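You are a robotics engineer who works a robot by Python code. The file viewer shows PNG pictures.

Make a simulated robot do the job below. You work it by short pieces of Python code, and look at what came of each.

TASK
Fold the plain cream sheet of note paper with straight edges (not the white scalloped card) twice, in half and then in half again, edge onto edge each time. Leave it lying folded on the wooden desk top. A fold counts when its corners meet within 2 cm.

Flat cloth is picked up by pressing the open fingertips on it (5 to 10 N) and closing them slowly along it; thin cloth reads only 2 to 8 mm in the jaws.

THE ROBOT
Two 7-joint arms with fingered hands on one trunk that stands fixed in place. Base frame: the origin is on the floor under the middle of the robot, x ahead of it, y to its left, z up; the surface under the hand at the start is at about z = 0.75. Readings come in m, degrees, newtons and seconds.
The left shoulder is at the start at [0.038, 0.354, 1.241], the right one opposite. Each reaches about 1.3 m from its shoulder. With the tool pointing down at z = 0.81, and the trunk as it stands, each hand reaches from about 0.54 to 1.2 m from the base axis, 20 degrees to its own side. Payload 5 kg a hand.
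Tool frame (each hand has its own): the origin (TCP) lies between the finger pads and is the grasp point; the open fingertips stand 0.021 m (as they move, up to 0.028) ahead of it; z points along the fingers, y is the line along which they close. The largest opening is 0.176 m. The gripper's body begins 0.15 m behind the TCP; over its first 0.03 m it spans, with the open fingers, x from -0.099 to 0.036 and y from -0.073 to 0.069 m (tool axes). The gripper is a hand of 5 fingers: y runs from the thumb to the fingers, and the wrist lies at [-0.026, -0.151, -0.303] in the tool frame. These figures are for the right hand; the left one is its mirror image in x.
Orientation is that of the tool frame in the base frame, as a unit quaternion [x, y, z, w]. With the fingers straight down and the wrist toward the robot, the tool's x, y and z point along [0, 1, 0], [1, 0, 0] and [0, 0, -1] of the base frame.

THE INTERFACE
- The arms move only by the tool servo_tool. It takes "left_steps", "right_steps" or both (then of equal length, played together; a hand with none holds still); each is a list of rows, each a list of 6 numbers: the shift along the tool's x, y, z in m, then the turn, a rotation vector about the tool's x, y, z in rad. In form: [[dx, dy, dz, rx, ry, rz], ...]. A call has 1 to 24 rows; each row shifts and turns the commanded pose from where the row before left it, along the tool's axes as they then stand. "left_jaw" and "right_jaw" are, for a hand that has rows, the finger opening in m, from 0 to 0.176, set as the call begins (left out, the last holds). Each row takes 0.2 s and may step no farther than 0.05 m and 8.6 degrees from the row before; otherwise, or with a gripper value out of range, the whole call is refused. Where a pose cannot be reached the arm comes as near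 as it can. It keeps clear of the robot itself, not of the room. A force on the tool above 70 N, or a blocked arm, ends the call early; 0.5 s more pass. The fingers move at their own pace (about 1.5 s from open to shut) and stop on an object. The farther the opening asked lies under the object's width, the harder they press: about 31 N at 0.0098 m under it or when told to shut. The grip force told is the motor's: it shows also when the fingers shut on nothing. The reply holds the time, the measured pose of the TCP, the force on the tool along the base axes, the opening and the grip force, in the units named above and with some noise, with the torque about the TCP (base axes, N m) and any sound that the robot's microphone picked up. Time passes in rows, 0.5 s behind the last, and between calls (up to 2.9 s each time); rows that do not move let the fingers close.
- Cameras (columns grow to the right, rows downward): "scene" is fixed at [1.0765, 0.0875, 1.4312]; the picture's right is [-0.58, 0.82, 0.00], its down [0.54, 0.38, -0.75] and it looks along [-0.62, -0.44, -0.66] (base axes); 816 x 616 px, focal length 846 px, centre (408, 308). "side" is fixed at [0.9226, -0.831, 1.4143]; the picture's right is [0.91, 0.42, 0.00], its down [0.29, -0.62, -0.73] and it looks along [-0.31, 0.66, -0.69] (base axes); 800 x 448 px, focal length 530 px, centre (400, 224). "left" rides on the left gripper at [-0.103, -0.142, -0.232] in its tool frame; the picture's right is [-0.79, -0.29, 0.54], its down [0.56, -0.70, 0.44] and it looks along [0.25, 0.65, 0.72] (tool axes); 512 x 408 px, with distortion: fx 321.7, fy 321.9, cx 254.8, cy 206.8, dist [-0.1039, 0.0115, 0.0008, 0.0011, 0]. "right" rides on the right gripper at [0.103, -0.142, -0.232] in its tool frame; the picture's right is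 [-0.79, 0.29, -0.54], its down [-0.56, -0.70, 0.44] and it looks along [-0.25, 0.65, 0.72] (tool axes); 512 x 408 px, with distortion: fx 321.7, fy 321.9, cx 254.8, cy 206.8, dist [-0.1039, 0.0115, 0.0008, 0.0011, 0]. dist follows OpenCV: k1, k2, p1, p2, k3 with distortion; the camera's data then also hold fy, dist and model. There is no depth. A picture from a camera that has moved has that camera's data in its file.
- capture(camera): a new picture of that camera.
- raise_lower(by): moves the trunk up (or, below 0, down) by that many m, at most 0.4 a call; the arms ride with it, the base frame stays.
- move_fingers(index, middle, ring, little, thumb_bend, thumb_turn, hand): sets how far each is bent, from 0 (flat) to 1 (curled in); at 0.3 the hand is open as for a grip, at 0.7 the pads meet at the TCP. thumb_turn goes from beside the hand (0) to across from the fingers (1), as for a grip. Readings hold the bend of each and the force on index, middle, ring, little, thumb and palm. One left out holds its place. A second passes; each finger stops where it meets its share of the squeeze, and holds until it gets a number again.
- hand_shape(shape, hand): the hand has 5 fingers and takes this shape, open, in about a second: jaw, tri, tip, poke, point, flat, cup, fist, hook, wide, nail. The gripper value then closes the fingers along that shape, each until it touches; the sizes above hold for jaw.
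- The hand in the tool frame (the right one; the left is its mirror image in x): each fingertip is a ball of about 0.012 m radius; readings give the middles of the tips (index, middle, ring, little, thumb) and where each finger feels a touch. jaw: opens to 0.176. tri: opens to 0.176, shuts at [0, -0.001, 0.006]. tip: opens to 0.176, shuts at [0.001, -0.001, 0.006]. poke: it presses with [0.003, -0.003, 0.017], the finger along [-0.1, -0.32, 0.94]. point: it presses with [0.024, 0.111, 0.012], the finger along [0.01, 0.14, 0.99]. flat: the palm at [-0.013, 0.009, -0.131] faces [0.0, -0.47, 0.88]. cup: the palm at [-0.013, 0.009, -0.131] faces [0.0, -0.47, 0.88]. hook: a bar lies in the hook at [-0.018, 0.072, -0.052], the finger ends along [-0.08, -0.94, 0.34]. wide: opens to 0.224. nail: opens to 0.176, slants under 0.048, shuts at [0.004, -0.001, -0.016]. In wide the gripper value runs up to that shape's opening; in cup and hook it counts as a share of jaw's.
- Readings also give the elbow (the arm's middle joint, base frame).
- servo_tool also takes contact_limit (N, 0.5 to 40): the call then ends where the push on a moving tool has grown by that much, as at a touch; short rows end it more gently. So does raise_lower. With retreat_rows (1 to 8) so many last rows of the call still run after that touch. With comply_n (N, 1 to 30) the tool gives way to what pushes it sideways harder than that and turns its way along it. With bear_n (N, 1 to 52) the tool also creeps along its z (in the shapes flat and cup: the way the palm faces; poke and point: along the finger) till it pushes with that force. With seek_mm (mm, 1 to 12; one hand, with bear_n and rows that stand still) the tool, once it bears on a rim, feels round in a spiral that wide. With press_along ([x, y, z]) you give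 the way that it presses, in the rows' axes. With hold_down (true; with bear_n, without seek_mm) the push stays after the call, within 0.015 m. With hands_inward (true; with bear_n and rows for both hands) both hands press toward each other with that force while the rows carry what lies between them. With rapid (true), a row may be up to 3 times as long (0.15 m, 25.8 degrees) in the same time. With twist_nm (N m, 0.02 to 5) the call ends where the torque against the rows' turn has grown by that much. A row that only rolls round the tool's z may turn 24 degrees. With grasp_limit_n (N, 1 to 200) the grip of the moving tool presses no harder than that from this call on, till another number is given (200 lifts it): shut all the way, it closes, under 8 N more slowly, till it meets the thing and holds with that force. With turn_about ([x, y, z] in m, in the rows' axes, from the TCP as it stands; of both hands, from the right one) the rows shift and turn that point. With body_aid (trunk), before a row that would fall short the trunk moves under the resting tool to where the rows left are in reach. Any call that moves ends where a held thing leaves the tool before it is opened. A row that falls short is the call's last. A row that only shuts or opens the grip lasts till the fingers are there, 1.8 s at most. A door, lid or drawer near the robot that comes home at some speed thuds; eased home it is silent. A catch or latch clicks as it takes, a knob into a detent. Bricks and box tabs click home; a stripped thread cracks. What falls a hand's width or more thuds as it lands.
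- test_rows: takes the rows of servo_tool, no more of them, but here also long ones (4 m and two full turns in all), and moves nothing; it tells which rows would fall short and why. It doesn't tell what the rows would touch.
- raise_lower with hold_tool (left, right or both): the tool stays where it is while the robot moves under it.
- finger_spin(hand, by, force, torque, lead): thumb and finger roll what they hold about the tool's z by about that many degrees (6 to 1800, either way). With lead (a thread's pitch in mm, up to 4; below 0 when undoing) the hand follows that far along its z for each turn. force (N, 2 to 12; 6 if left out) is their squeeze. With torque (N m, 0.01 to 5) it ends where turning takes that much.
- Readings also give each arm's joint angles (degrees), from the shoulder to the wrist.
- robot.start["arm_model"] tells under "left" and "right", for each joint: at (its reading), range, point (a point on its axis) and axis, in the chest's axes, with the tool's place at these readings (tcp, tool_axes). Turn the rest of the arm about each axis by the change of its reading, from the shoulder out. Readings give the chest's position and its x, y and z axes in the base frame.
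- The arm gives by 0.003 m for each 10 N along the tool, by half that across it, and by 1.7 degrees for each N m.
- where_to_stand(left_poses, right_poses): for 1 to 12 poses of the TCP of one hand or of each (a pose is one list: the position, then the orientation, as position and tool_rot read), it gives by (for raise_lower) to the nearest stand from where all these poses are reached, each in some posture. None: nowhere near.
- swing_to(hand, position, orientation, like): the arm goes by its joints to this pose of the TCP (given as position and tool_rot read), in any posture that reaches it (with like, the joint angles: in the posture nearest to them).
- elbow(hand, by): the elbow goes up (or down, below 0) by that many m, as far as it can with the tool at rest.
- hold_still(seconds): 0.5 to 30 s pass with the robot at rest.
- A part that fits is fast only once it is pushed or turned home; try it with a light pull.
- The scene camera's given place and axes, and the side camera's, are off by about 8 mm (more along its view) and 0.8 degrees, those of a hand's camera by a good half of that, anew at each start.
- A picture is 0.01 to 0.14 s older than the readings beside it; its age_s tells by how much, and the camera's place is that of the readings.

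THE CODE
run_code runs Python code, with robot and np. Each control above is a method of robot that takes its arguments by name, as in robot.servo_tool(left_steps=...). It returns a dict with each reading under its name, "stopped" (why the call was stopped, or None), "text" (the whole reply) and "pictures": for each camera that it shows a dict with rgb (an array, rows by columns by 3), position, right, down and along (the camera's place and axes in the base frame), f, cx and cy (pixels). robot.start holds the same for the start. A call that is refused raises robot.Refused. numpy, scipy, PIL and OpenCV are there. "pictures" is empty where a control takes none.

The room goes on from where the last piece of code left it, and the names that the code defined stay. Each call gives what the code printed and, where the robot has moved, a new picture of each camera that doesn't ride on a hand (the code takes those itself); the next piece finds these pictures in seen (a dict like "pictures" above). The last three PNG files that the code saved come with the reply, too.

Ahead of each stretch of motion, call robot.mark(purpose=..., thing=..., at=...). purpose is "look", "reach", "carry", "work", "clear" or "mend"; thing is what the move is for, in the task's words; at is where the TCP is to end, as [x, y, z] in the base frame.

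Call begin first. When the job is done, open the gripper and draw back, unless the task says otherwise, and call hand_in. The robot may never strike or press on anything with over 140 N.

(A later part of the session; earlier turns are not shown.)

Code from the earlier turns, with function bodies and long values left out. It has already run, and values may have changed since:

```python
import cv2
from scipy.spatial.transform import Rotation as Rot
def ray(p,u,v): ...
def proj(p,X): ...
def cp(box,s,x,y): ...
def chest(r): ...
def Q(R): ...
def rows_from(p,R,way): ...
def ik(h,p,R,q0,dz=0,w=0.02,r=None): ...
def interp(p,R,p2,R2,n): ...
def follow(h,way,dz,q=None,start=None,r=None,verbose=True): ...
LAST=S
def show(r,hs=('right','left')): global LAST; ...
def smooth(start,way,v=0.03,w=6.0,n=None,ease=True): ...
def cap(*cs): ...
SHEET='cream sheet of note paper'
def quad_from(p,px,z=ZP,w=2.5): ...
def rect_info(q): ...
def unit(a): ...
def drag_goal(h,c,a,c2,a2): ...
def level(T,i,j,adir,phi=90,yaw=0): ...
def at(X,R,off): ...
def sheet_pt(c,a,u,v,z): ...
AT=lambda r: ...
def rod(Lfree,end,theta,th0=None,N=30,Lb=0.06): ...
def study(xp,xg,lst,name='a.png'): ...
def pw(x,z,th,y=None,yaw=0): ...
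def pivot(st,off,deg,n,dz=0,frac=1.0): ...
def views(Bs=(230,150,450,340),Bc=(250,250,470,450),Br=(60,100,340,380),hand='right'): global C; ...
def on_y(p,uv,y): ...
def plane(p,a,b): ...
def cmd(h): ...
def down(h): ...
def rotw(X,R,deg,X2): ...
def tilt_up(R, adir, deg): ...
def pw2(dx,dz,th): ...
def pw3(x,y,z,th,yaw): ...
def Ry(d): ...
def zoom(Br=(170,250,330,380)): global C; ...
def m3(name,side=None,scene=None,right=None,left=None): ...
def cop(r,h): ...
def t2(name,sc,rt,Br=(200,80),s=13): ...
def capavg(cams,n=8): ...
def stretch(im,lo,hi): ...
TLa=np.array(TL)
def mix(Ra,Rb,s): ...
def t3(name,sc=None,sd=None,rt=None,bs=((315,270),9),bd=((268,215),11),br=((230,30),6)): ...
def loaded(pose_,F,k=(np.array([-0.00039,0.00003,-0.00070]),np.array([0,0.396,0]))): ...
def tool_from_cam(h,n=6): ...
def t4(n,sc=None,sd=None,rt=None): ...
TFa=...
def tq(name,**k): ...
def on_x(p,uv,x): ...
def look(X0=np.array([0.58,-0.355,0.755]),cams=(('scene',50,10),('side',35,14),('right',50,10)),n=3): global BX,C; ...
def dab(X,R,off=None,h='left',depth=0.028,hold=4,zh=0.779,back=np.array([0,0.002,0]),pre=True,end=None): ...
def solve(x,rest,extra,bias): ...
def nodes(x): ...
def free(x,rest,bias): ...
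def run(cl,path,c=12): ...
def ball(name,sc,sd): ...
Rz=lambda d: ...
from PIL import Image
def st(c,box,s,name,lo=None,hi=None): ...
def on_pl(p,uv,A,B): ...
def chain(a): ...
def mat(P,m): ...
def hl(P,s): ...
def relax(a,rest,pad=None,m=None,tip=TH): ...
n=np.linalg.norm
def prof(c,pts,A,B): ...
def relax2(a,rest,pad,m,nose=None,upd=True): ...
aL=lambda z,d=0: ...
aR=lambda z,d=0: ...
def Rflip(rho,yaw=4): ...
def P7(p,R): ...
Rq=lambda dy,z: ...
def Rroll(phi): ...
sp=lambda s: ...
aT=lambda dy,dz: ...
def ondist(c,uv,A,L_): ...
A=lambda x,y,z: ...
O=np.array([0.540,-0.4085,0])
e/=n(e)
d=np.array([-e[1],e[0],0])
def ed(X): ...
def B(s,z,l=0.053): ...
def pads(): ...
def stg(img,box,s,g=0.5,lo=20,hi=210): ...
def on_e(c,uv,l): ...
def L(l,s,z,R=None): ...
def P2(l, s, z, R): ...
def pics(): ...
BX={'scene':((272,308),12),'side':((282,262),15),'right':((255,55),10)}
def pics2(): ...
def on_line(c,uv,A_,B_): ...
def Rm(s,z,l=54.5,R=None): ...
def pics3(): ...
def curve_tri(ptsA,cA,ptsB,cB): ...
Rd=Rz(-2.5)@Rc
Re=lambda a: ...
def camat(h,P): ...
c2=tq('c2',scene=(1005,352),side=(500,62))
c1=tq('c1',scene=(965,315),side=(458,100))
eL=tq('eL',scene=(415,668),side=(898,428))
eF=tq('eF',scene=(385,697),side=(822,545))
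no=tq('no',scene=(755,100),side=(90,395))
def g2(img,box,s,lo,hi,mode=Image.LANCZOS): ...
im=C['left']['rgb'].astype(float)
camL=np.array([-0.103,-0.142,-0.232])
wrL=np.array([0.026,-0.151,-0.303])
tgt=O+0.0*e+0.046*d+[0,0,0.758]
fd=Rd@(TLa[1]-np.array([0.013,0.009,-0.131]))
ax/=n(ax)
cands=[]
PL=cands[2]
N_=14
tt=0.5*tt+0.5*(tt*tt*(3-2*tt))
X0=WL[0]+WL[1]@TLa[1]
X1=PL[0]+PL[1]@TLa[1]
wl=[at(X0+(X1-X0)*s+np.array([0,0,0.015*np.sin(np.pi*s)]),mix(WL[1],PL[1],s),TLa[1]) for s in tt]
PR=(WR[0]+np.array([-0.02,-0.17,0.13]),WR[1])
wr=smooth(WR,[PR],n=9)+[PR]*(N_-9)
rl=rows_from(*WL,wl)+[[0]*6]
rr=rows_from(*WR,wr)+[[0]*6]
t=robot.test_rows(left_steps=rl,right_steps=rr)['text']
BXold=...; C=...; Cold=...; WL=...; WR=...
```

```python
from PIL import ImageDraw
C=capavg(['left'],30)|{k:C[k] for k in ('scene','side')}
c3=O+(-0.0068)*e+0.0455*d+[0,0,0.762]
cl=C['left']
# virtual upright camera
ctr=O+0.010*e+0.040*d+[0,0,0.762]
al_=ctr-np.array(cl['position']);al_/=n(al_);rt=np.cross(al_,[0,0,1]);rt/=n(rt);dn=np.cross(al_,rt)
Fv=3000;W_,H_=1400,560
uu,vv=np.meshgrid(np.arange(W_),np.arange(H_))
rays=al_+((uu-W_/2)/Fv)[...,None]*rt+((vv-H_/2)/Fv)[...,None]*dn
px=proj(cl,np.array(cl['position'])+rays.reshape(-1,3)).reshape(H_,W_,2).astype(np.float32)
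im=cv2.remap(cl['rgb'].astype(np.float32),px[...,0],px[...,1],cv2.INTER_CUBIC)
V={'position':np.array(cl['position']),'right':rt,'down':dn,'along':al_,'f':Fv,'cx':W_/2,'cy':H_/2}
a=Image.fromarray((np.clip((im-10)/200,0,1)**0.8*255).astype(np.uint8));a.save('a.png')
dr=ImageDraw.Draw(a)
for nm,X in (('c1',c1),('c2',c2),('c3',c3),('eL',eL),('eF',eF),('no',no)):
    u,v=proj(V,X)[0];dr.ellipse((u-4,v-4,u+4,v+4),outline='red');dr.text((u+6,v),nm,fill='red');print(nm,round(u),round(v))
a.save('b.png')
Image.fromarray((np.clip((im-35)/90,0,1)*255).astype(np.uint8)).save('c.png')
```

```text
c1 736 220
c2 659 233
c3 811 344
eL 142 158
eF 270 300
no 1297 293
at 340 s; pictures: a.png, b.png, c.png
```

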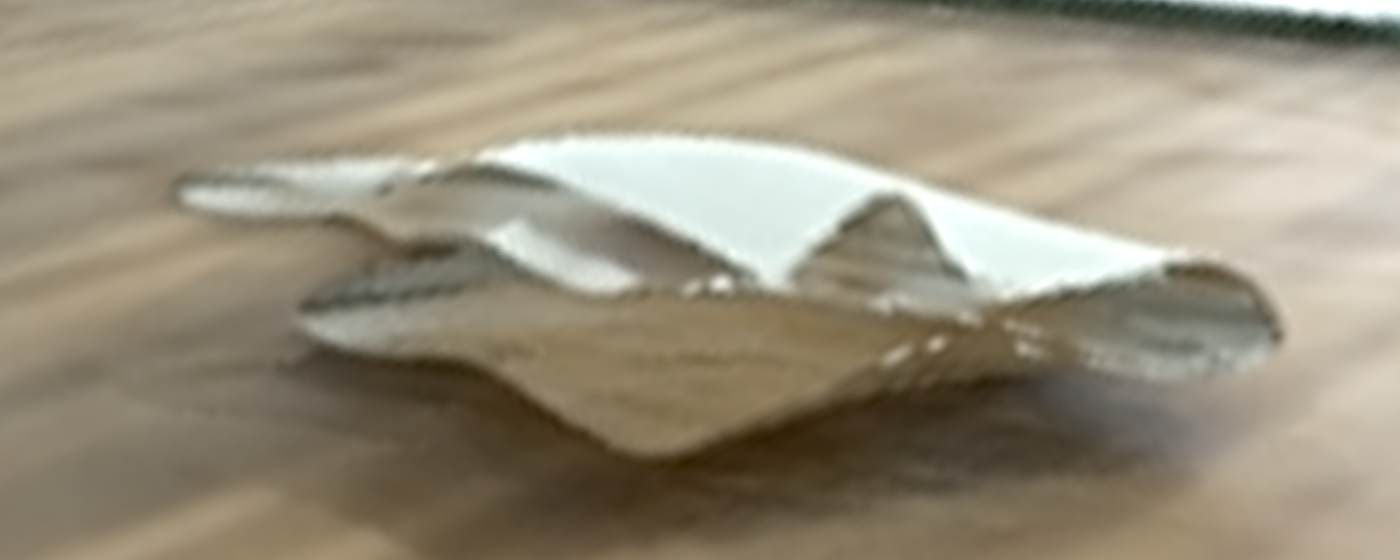

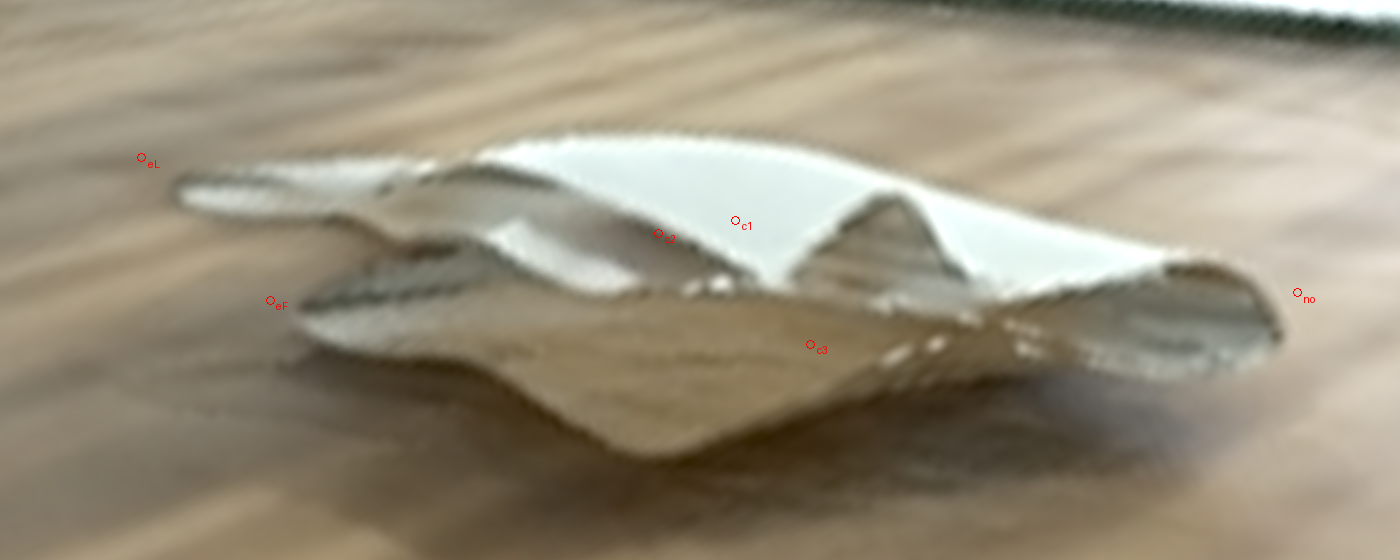

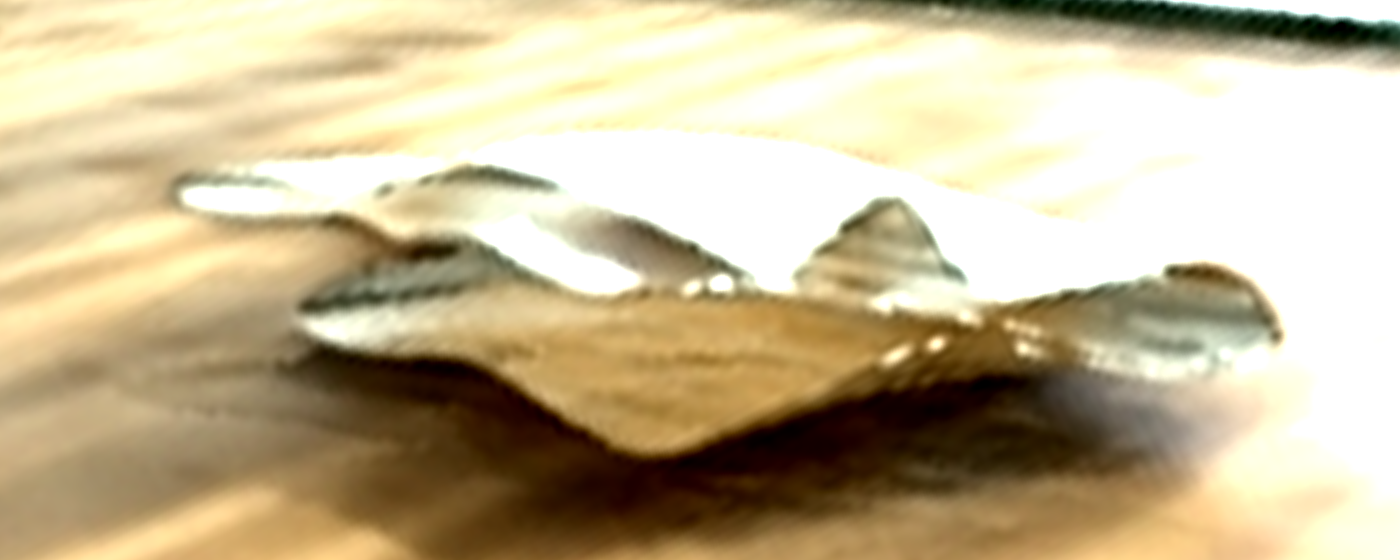

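```python
# re-fit the low camera (position shift + small turn) on known points
from scipy.optimize import least_squares
obs=[(c1,(775,285)),(eL,(172,190)),(eF,(298,318)),(no,(1283,335))]
def mk(x):
    T=Rot.from_rotvec(x[3:]).as_matrix();W=dict(V);W['position']=V['position']+x[:3]
    for k in ('right','down','along'): W[k]=T@V[k]
    return W
def res(x):
    W=mk(x);return np.concatenate([(proj(W,X)[0]-uv)/w for (X,uv),w in zip(obs,(10,10,10,25))]+[x[:3]/0.005,x[3:]/0.012])
s=least_squares(res,np.zeros(6));V2=mk(s.x);print(s.x.round(4),res(s.x).round(1))
def rayV(uv):
    dr=V2['along']+(uv[0]-V2['cx'])/Fv*V2['right']+(uv[1]-V2['cy'])/Fv*V2['down'];return V2['position'],dr/n(dr)
def on_d(uv,s):
    o,dr=rayV(uv);return o+dr*((s-(o-O)@d)/(dr@d))
for s_ in (0.043,0.045,0.047):
    P=[on_d(uv,s_) for uv in [(298,318),(350,352),(470,365),(550,412),(650,458),(760,425),(885,368)]]
    print(s_,[ed(p).tolist() for p in P],'len to ridge',round(sum(n(P[i+1]-P[i]) for i in range(4))*1000,1),'to corner',round(sum(n(P[i+1]-P[i]) for i in range(6))*1000,1))
def tri2(r1,r2):
    A_=np.zeros((3,3));b=np.zeros(3)
    for o,dr in (r1,r2):
        M=np.eye(3)-np.outer(dr,dr);A_+=M;b+=M@o
    X=np.linalg.solve(A_,b);return X,n(np.cross(X-r1[0],r1[1]))
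def rayO(h,uv):
    o,dr=ray(Cold[h],*cp(*BXold[h],*uv));return o,dr/n(dr)
print(BXold)
X,er=tri2(rayV((650,458)),rayO('left',(530,900)));print('ridge',ed(X),er)
for uv in [(885,368),(893,357),(935,343),(850,385)]:
    X,er=tri2(rayV(uv),rayO('right',(318,413)));print(uv,'with right',ed(X),round(er,4),'c1',n(X-c1).round(4),'c2',n(X-c2).round(4))
    X,er=tri2(rayV(uv),rayO('left',(618,675)));print(uv,'with left',ed(X),round(er,4),'c1',n(X-c1).round(4),'c2',n(X-c2).round(4))
for nm,X in (('c2',c2),('c3',c3)): print(nm,proj(V2,X)[0].round())
Image.fromarray((np.clip((im[250:490,560:1100]-35)/110,0,1)*255).astype(np.uint8)).resize((1350,600),Image.BICUBIC).save('a.png')
```

```text
[ 0.0014  0.0027  0.0053  0.0022  0.0123 -0.0006] [-0.7 -1.2  0.2  0.1  0.   1.3  1.3  0.2  0.3  0.5  1.1  0.2  1.  -0. ]
0.043 [[58.8, 43.0, 2.4], [51.5, 43.0, 1.2], [35.7, 43.0, 3.7], [26.1, 43.0, 2.3], [14.8, 43.0, 1.7], [3.4, 43.0, 6.9], [-8.3, 43.0, 13.6]] len to ridge 44.5 to corner 70.5
0.045 [[55.8, 45.0, 3.4], [48.7, 45.0, 2.2], [33.1, 45.0, 4.7], [23.6, 45.0, 3.4], [12.5, 45.0, 2.7], [1.2, 45.0, 7.8], [-10.3, 45.0, 14.4]] len to ridge 43.8 to corner 69.4
0.047 [[52.8, 47.0, 4.4], [45.8, 47.0, 3.2], [30.4, 47.0, 5.7], [21.1, 47.0, 4.4], [10.1, 47.0, 3.7], [-0.9, 47.0, 8.8], [-12.3, 47.0, 15.3]] len to ridge 43.1 to corner 68.3
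{'scene': ((272, 308), 12), 'side': ((282, 262), 15), 'right': ((255, 52), 26), 'left': ((206, 48), 26)}
ridge [ 8.4 47.1  4.8] 0.0012132496695248587
(885, 368) with right [-8.4 42.9 13.4] 0.0003 c1 0.0108 c2 0.0161
(885, 368) with left [-8.  44.8 13.3] 0.0016 c1 0.0095 c2 0.0144
(893, 357) with right [-8.6 42.3 13.8] 0.0005 c1 0.011 c2 0.0164
(893, 357) with left [-8.9 45.6 14.2] 0.002 c1 0.0088 c2 0.0135
(935, 343) with right [-10.   40.   14.8] 0.0003 c1 0.0127 c2 0.0184
(935, 343) with left [-10.   44.9  14.9] 0.0034 c1 0.0093 c2 0.0141
(850, 385) with right [-7.2 44.9 12.3] 0.0003 c1 0.01 c2 0.0148
(850, 385) with left [-7.  45.3 12.4] 0.0004 c1 0.0097 c2 0.0144
c2 [693. 287.]
c3 [840. 394.]
at 340 s; pictures: a.png
```

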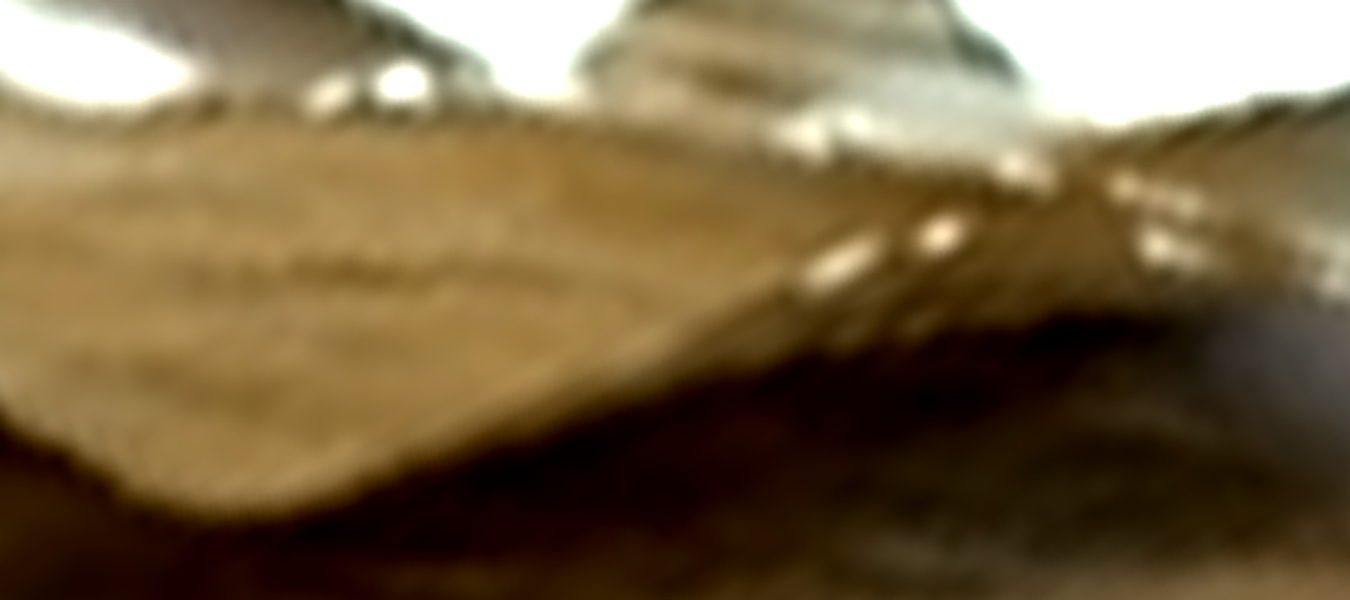

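```python
Rf=Rot.from_rotvec(np.radians(12)*ax).as_matrix()@Rd
Pf=(np.array([0.58,0.02,0.97]),Rf)
Pm=(WL[0]+np.array([-0.02,0.09,0.10]),mix(WL[1],Rf,0.25))
wl=smooth(WL,[Pm,Pf],n=15)
for a in wl:
    TL_=a[0]+TLa@a[1].T
    print(TL_[:,2].min().round(3),(a[0]+a[1]@camL).round(3),TL_[3].round(3))
rl=rows_from(*WL,wl)+[[0]*6]
print(max(n(r_[:3]) for r_ in rl))
t=robot.test_rows(left_steps=rl)['text'];print(t)
if t.startswith('every row is in reach'):
    robot.mark(purpose='clear',thing=SHEET,at=[float(v) for v in Pf[0]])
    r=show(robot.servo_tool(left_steps=rl));WL=wl[-1]
    if r['stopped'] is None:
        r=robot.hand_shape(shape='jaw',hand='left')
        robot.mark(purpose='clear',thing=SHEET,at=[float(v) for v in WR[0]])
        r=show(robot.hand_shape(shape='jaw',hand='right'))
    C=capavg(['scene','side'],12)
    BX={'scene':((272,308),12),'side':((282,262),15)}
    stg(C['scene']['rgb'],(272,308,362,383),12,0.7,15,200).save('a.png')
    stg(C['side']['rgb'],(282,262,352,322),15,0.7,15,210).save('b.png')
```

```text
0.838 [ 0.455 -0.193  0.837] [ 0.719 -0.457  0.898]
0.859 [ 0.452 -0.179  0.864] [ 0.716 -0.444  0.917]
0.881 [ 0.448 -0.161  0.894] [ 0.712 -0.427  0.939]
0.903 [ 0.444 -0.14   0.925] [ 0.708 -0.408  0.959]
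0.922 [ 0.439 -0.117  0.953] [ 0.704 -0.385  0.976]
0.94 [ 0.434 -0.09   0.982] [ 0.699 -0.36   0.992]
0.957 [ 0.429 -0.062  1.01 ] [ 0.694 -0.332  1.008]
0.973 [ 0.424 -0.033  1.037] [ 0.689 -0.302  1.022]
0.985 [ 0.419 -0.003  1.063] [ 0.684 -0.271  1.034]
0.994 [0.414 0.027 1.086] [ 0.679 -0.24   1.044]
1.0 [0.41  0.057 1.106] [ 0.674 -0.208  1.052]
1.004 [0.406 0.085 1.123] [ 0.669 -0.178  1.056]
1.006 [0.402 0.111 1.136] [ 0.665 -0.149  1.059]
1.006 [0.399 0.134 1.145] [ 0.661 -0.124  1.059]
1.005 [0.396 0.153 1.152] [ 0.658 -0.103  1.059]
0.039877883581818055
every row is in reach
left fingertips at the last pose, as now bent (base frame): [[0.557, -0.15, 1.006], [0.598, -0.165, 1.01], [0.63, -0.148, 1.031], [0.657, -0.103, 1.058], [0.491, -0.085, 1.025]]
t 344.1 stopped None
right [ 0.4233 -0.7967  0.881 ] z [ 0.178 -0.086 -0.98 ] y [0.641 0.766 0.049] F [-0.1, 0.0, -1.0] w 0.0001 g 0.1 ff [0.0, 0.0, 0.0, 0.0, 0.0, 0.0]
   tips [[0.5079, -0.6507, 0.927], [0.5505, -0.6638, 0.927], [0.5692, -0.6987, 0.9417], [0.5692, -0.7506, 0.9687], [0.4194, -0.6681, 0.9523]] bend [0.0, 0.0, 0.0, 0.0, 0.7, 0.0] q [-39.4, 48.4, 42.7, 102.5, 93.8, -67.2, -76.5]
left [0.5806 0.0205 0.9707] z [ 0.331  0.011 -0.944] y [ 0.063 -0.998  0.011] F [-0.2, 0.8, -0.1] w 0.1682 g 0.1 ff [0.0, 0.0, 0.1, 0.1, 0.0, 0.1]
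   tips [[0.5591, -0.1499, 1.006], [0.5984, -0.1644, 1.0114], [0.6313, -0.1464, 1.0308], [0.6592, -0.1017, 1.0582], [0.4929, -0.0838, 1.0256]] bend [0.0, 0.0, 0.0, 0.02, 0.7, 0.0] q [59.6, 36.1, -78.7, 123.4, 48.4, -58.1, -5.9]
["left joints allow a turn about the tool's z of: [210.0, -140.0]"]
t 346.3 stopped None
right [ 0.4246 -0.7973  0.8808] z [ 0.176 -0.092 -0.98 ] y [0.639 0.768 0.043] F [0.4, -0.9, 1.2] w 0.1712 g 0.0 ff [0.0, 0.0, 0.0, 0.1, 0.0, 0.0]
   tips [[0.4796, -0.7146, 0.8766], [0.5064, -0.7301, 0.8827], [0.5288, -0.7469, 0.8952], [0.5409, -0.7656, 0.9338], [0.3585, -0.8645, 0.8697]] bend [0.3, 0.29, 0.28, 0.28, 0.31, 0.93] q [-39.5, 48.5, 42.7, 102.6, 93.5, -67.2, -76.5]
left [0.5806 0.0188 0.9701] z [ 0.333  0.013 -0.943] y [ 0.063 -0.998  0.009] F [0.6, -0.3, 0.6] w 0.1673 g 0.1 ff [0.0, 0.0, 0.0, 0.0, 0.1, 0.0]
   tips [[0.5783, -0.0818, 0.9618], [0.6071, -0.0807, 0.9708], [0.6314, -0.0783, 0.9874], [0.6471, -0.075, 1.0262], [0.5746, 0.1209, 0.9652]] bend [0.31, 0.3, 0.3, 0.3, 0.33, 0.97] q [59.5, 36.1, -78.7, 123.3, 48.4, -58.0, -6.0]
at 361 s; pictures: scene, side, a.png, b.png
```

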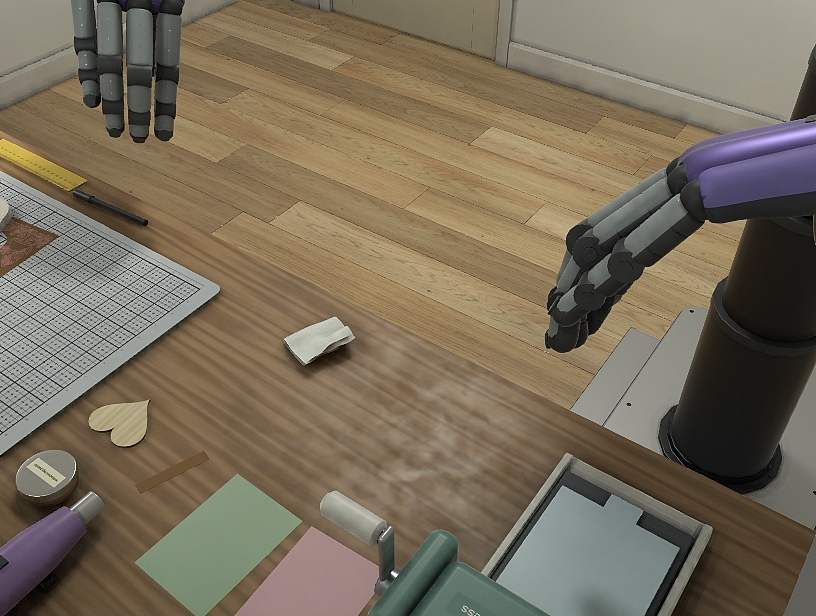

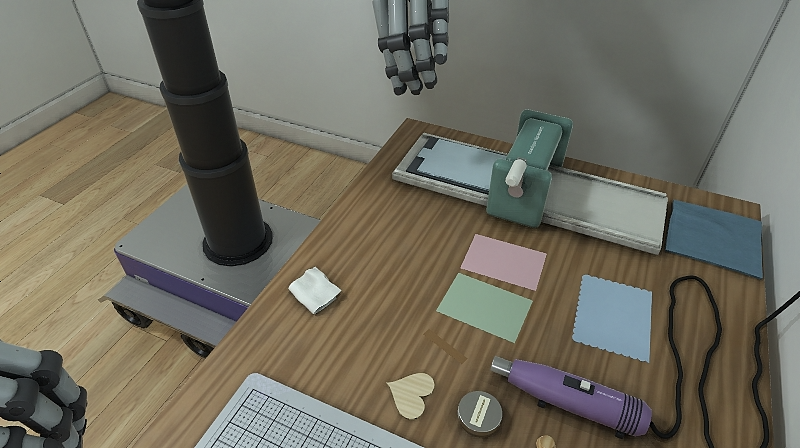

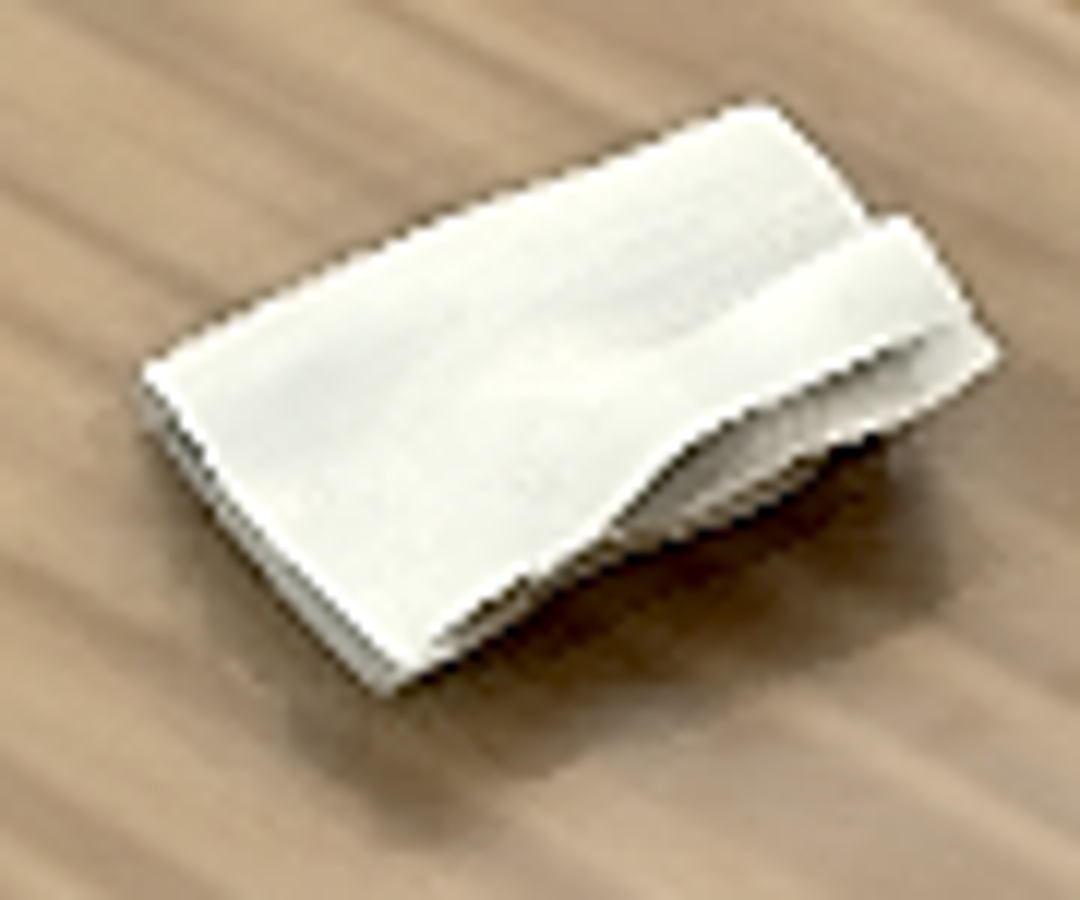

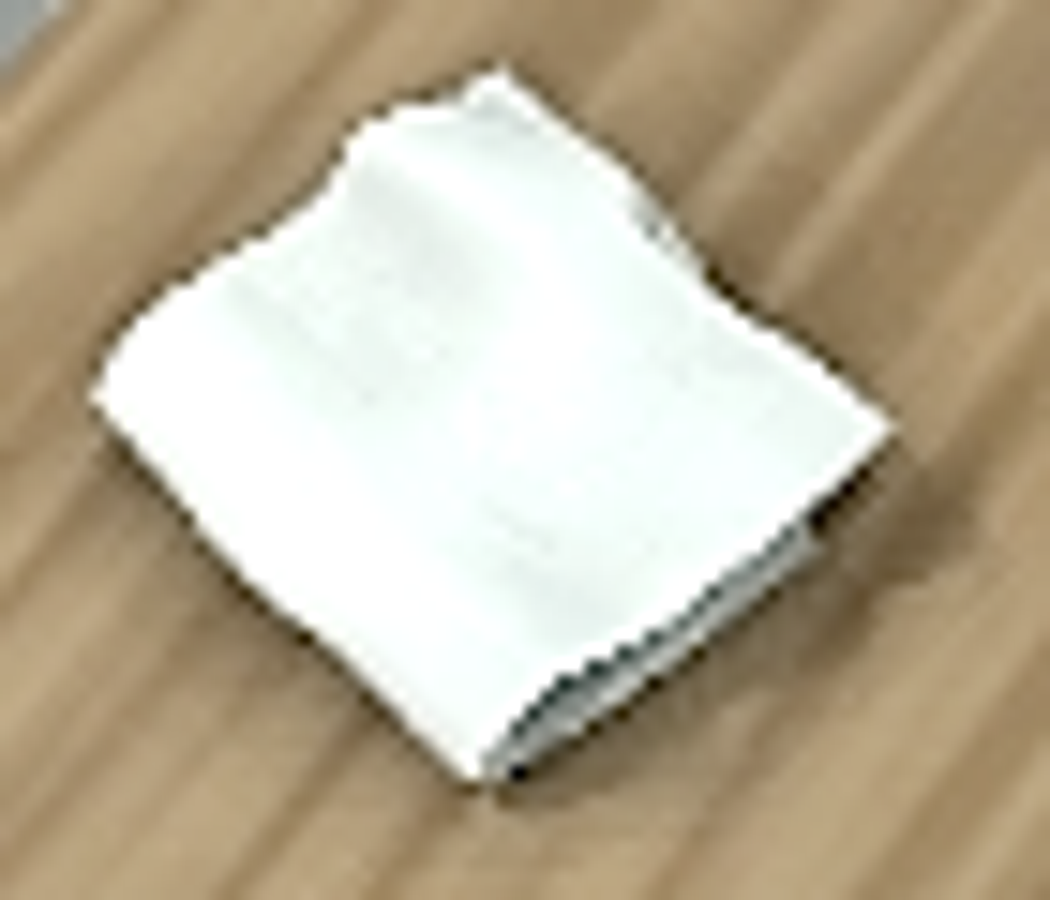

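```python
s0=robot.start['pictures']
Image.fromarray(np.hstack([s0['scene']['rgb'],C['scene']['rgb']]).astype(np.uint8)).save('a.png')
Image.fromarray(np.hstack([s0['side']['rgb'],C['side']['rgb']]).astype(np.uint8)).save('b.png')
c2=tq('c2',scene=(1005,352),side=(500,62));c1=tq('c1',scene=(965,315),side=(458,100))
eL=tq('eL',scene=(415,668),side=(898,428));eF=tq('eF',scene=(385,697),side=(822,545))
pk=tq('hump',scene=(900,215),side=(365,122))
print({k:round(v*1000,1) for k,v in {'c1-c2':n(c1-c2),'c1-low':n(c1-c3),'c2-low':n(c2-c3),'eL-eF':n(eL-eF),'height':pk[2]-0.75}.items()})
```

```text
c2 [ 0.552  -0.3526  0.7707] [0.0001 0.0001]
c1 [ 0.5503 -0.3589  0.7705] [0.0001 0.0001]
eL [ 0.6128 -0.375   0.7646] [0.0005 0.0005]
eF [ 0.6078 -0.3837  0.7519] [0. 0.]
hump [ 0.5462 -0.3695  0.7752] [0.0003 0.0003]
{'c1-c2': np.float64(6.5), 'c1-low': np.float64(9.9), 'c2-low': np.float64(14.4), 'eL-eF': np.float64(16.2), 'height': np.float64(25.2)}
at 361 s; pictures: a.png, b.png
```

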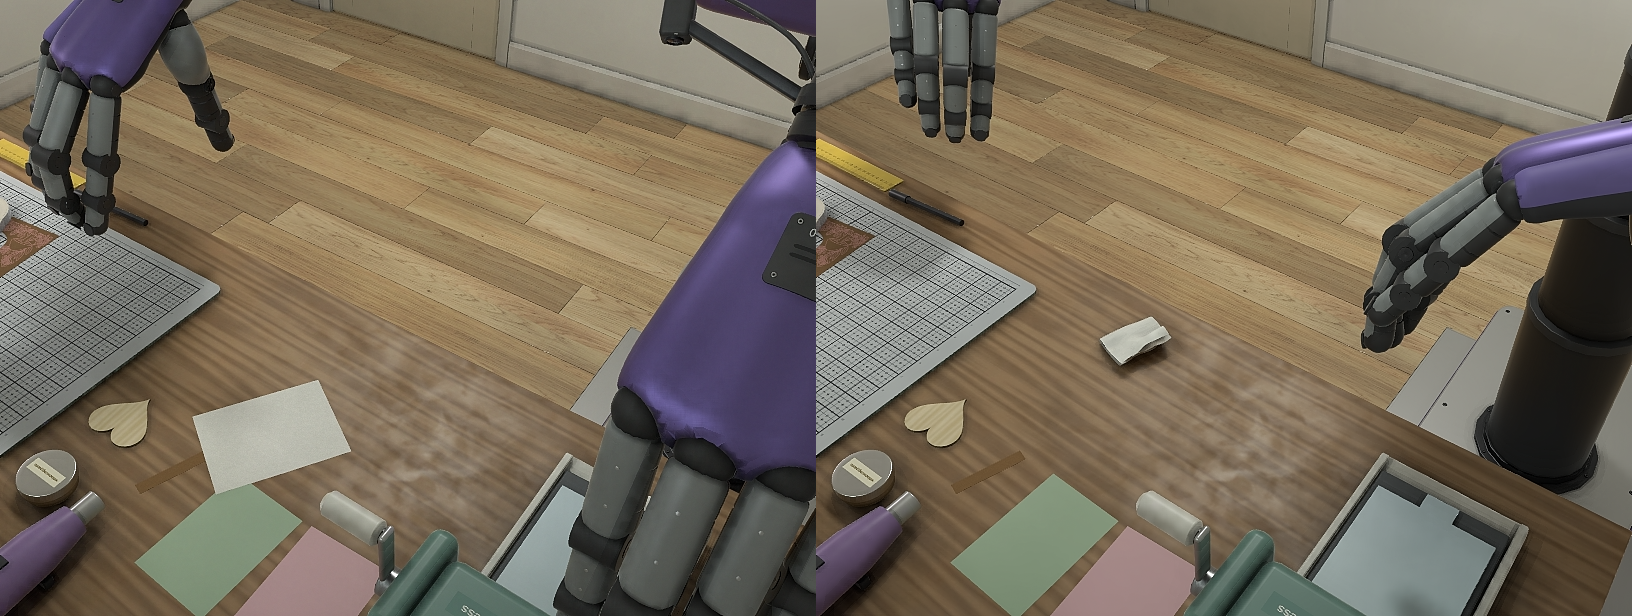

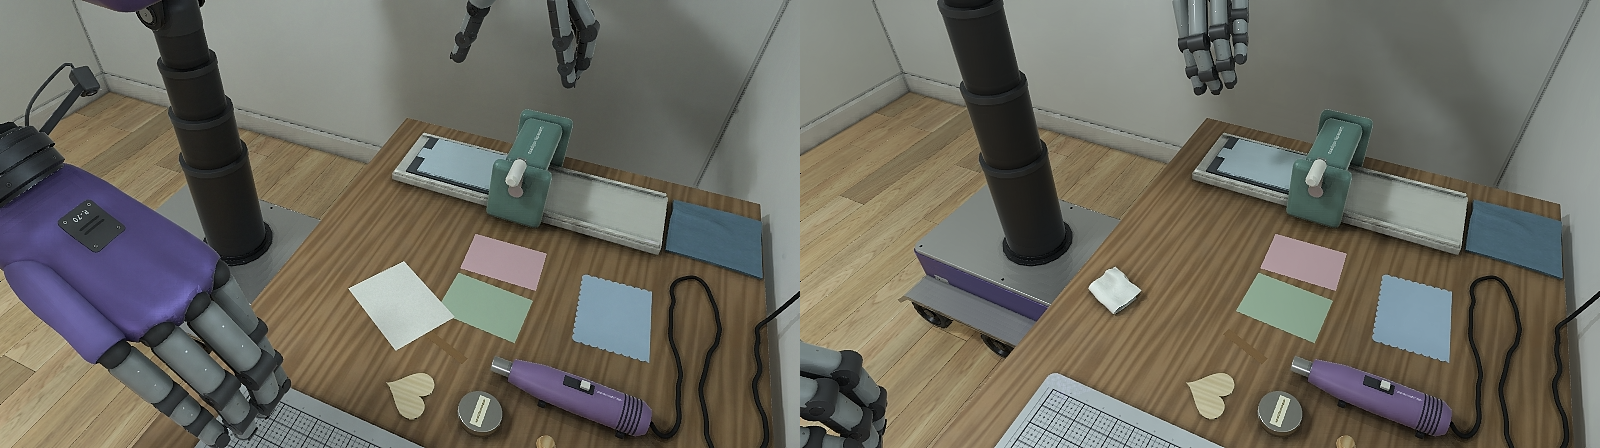

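Request:
hand_in()

```text
Handed in.
```

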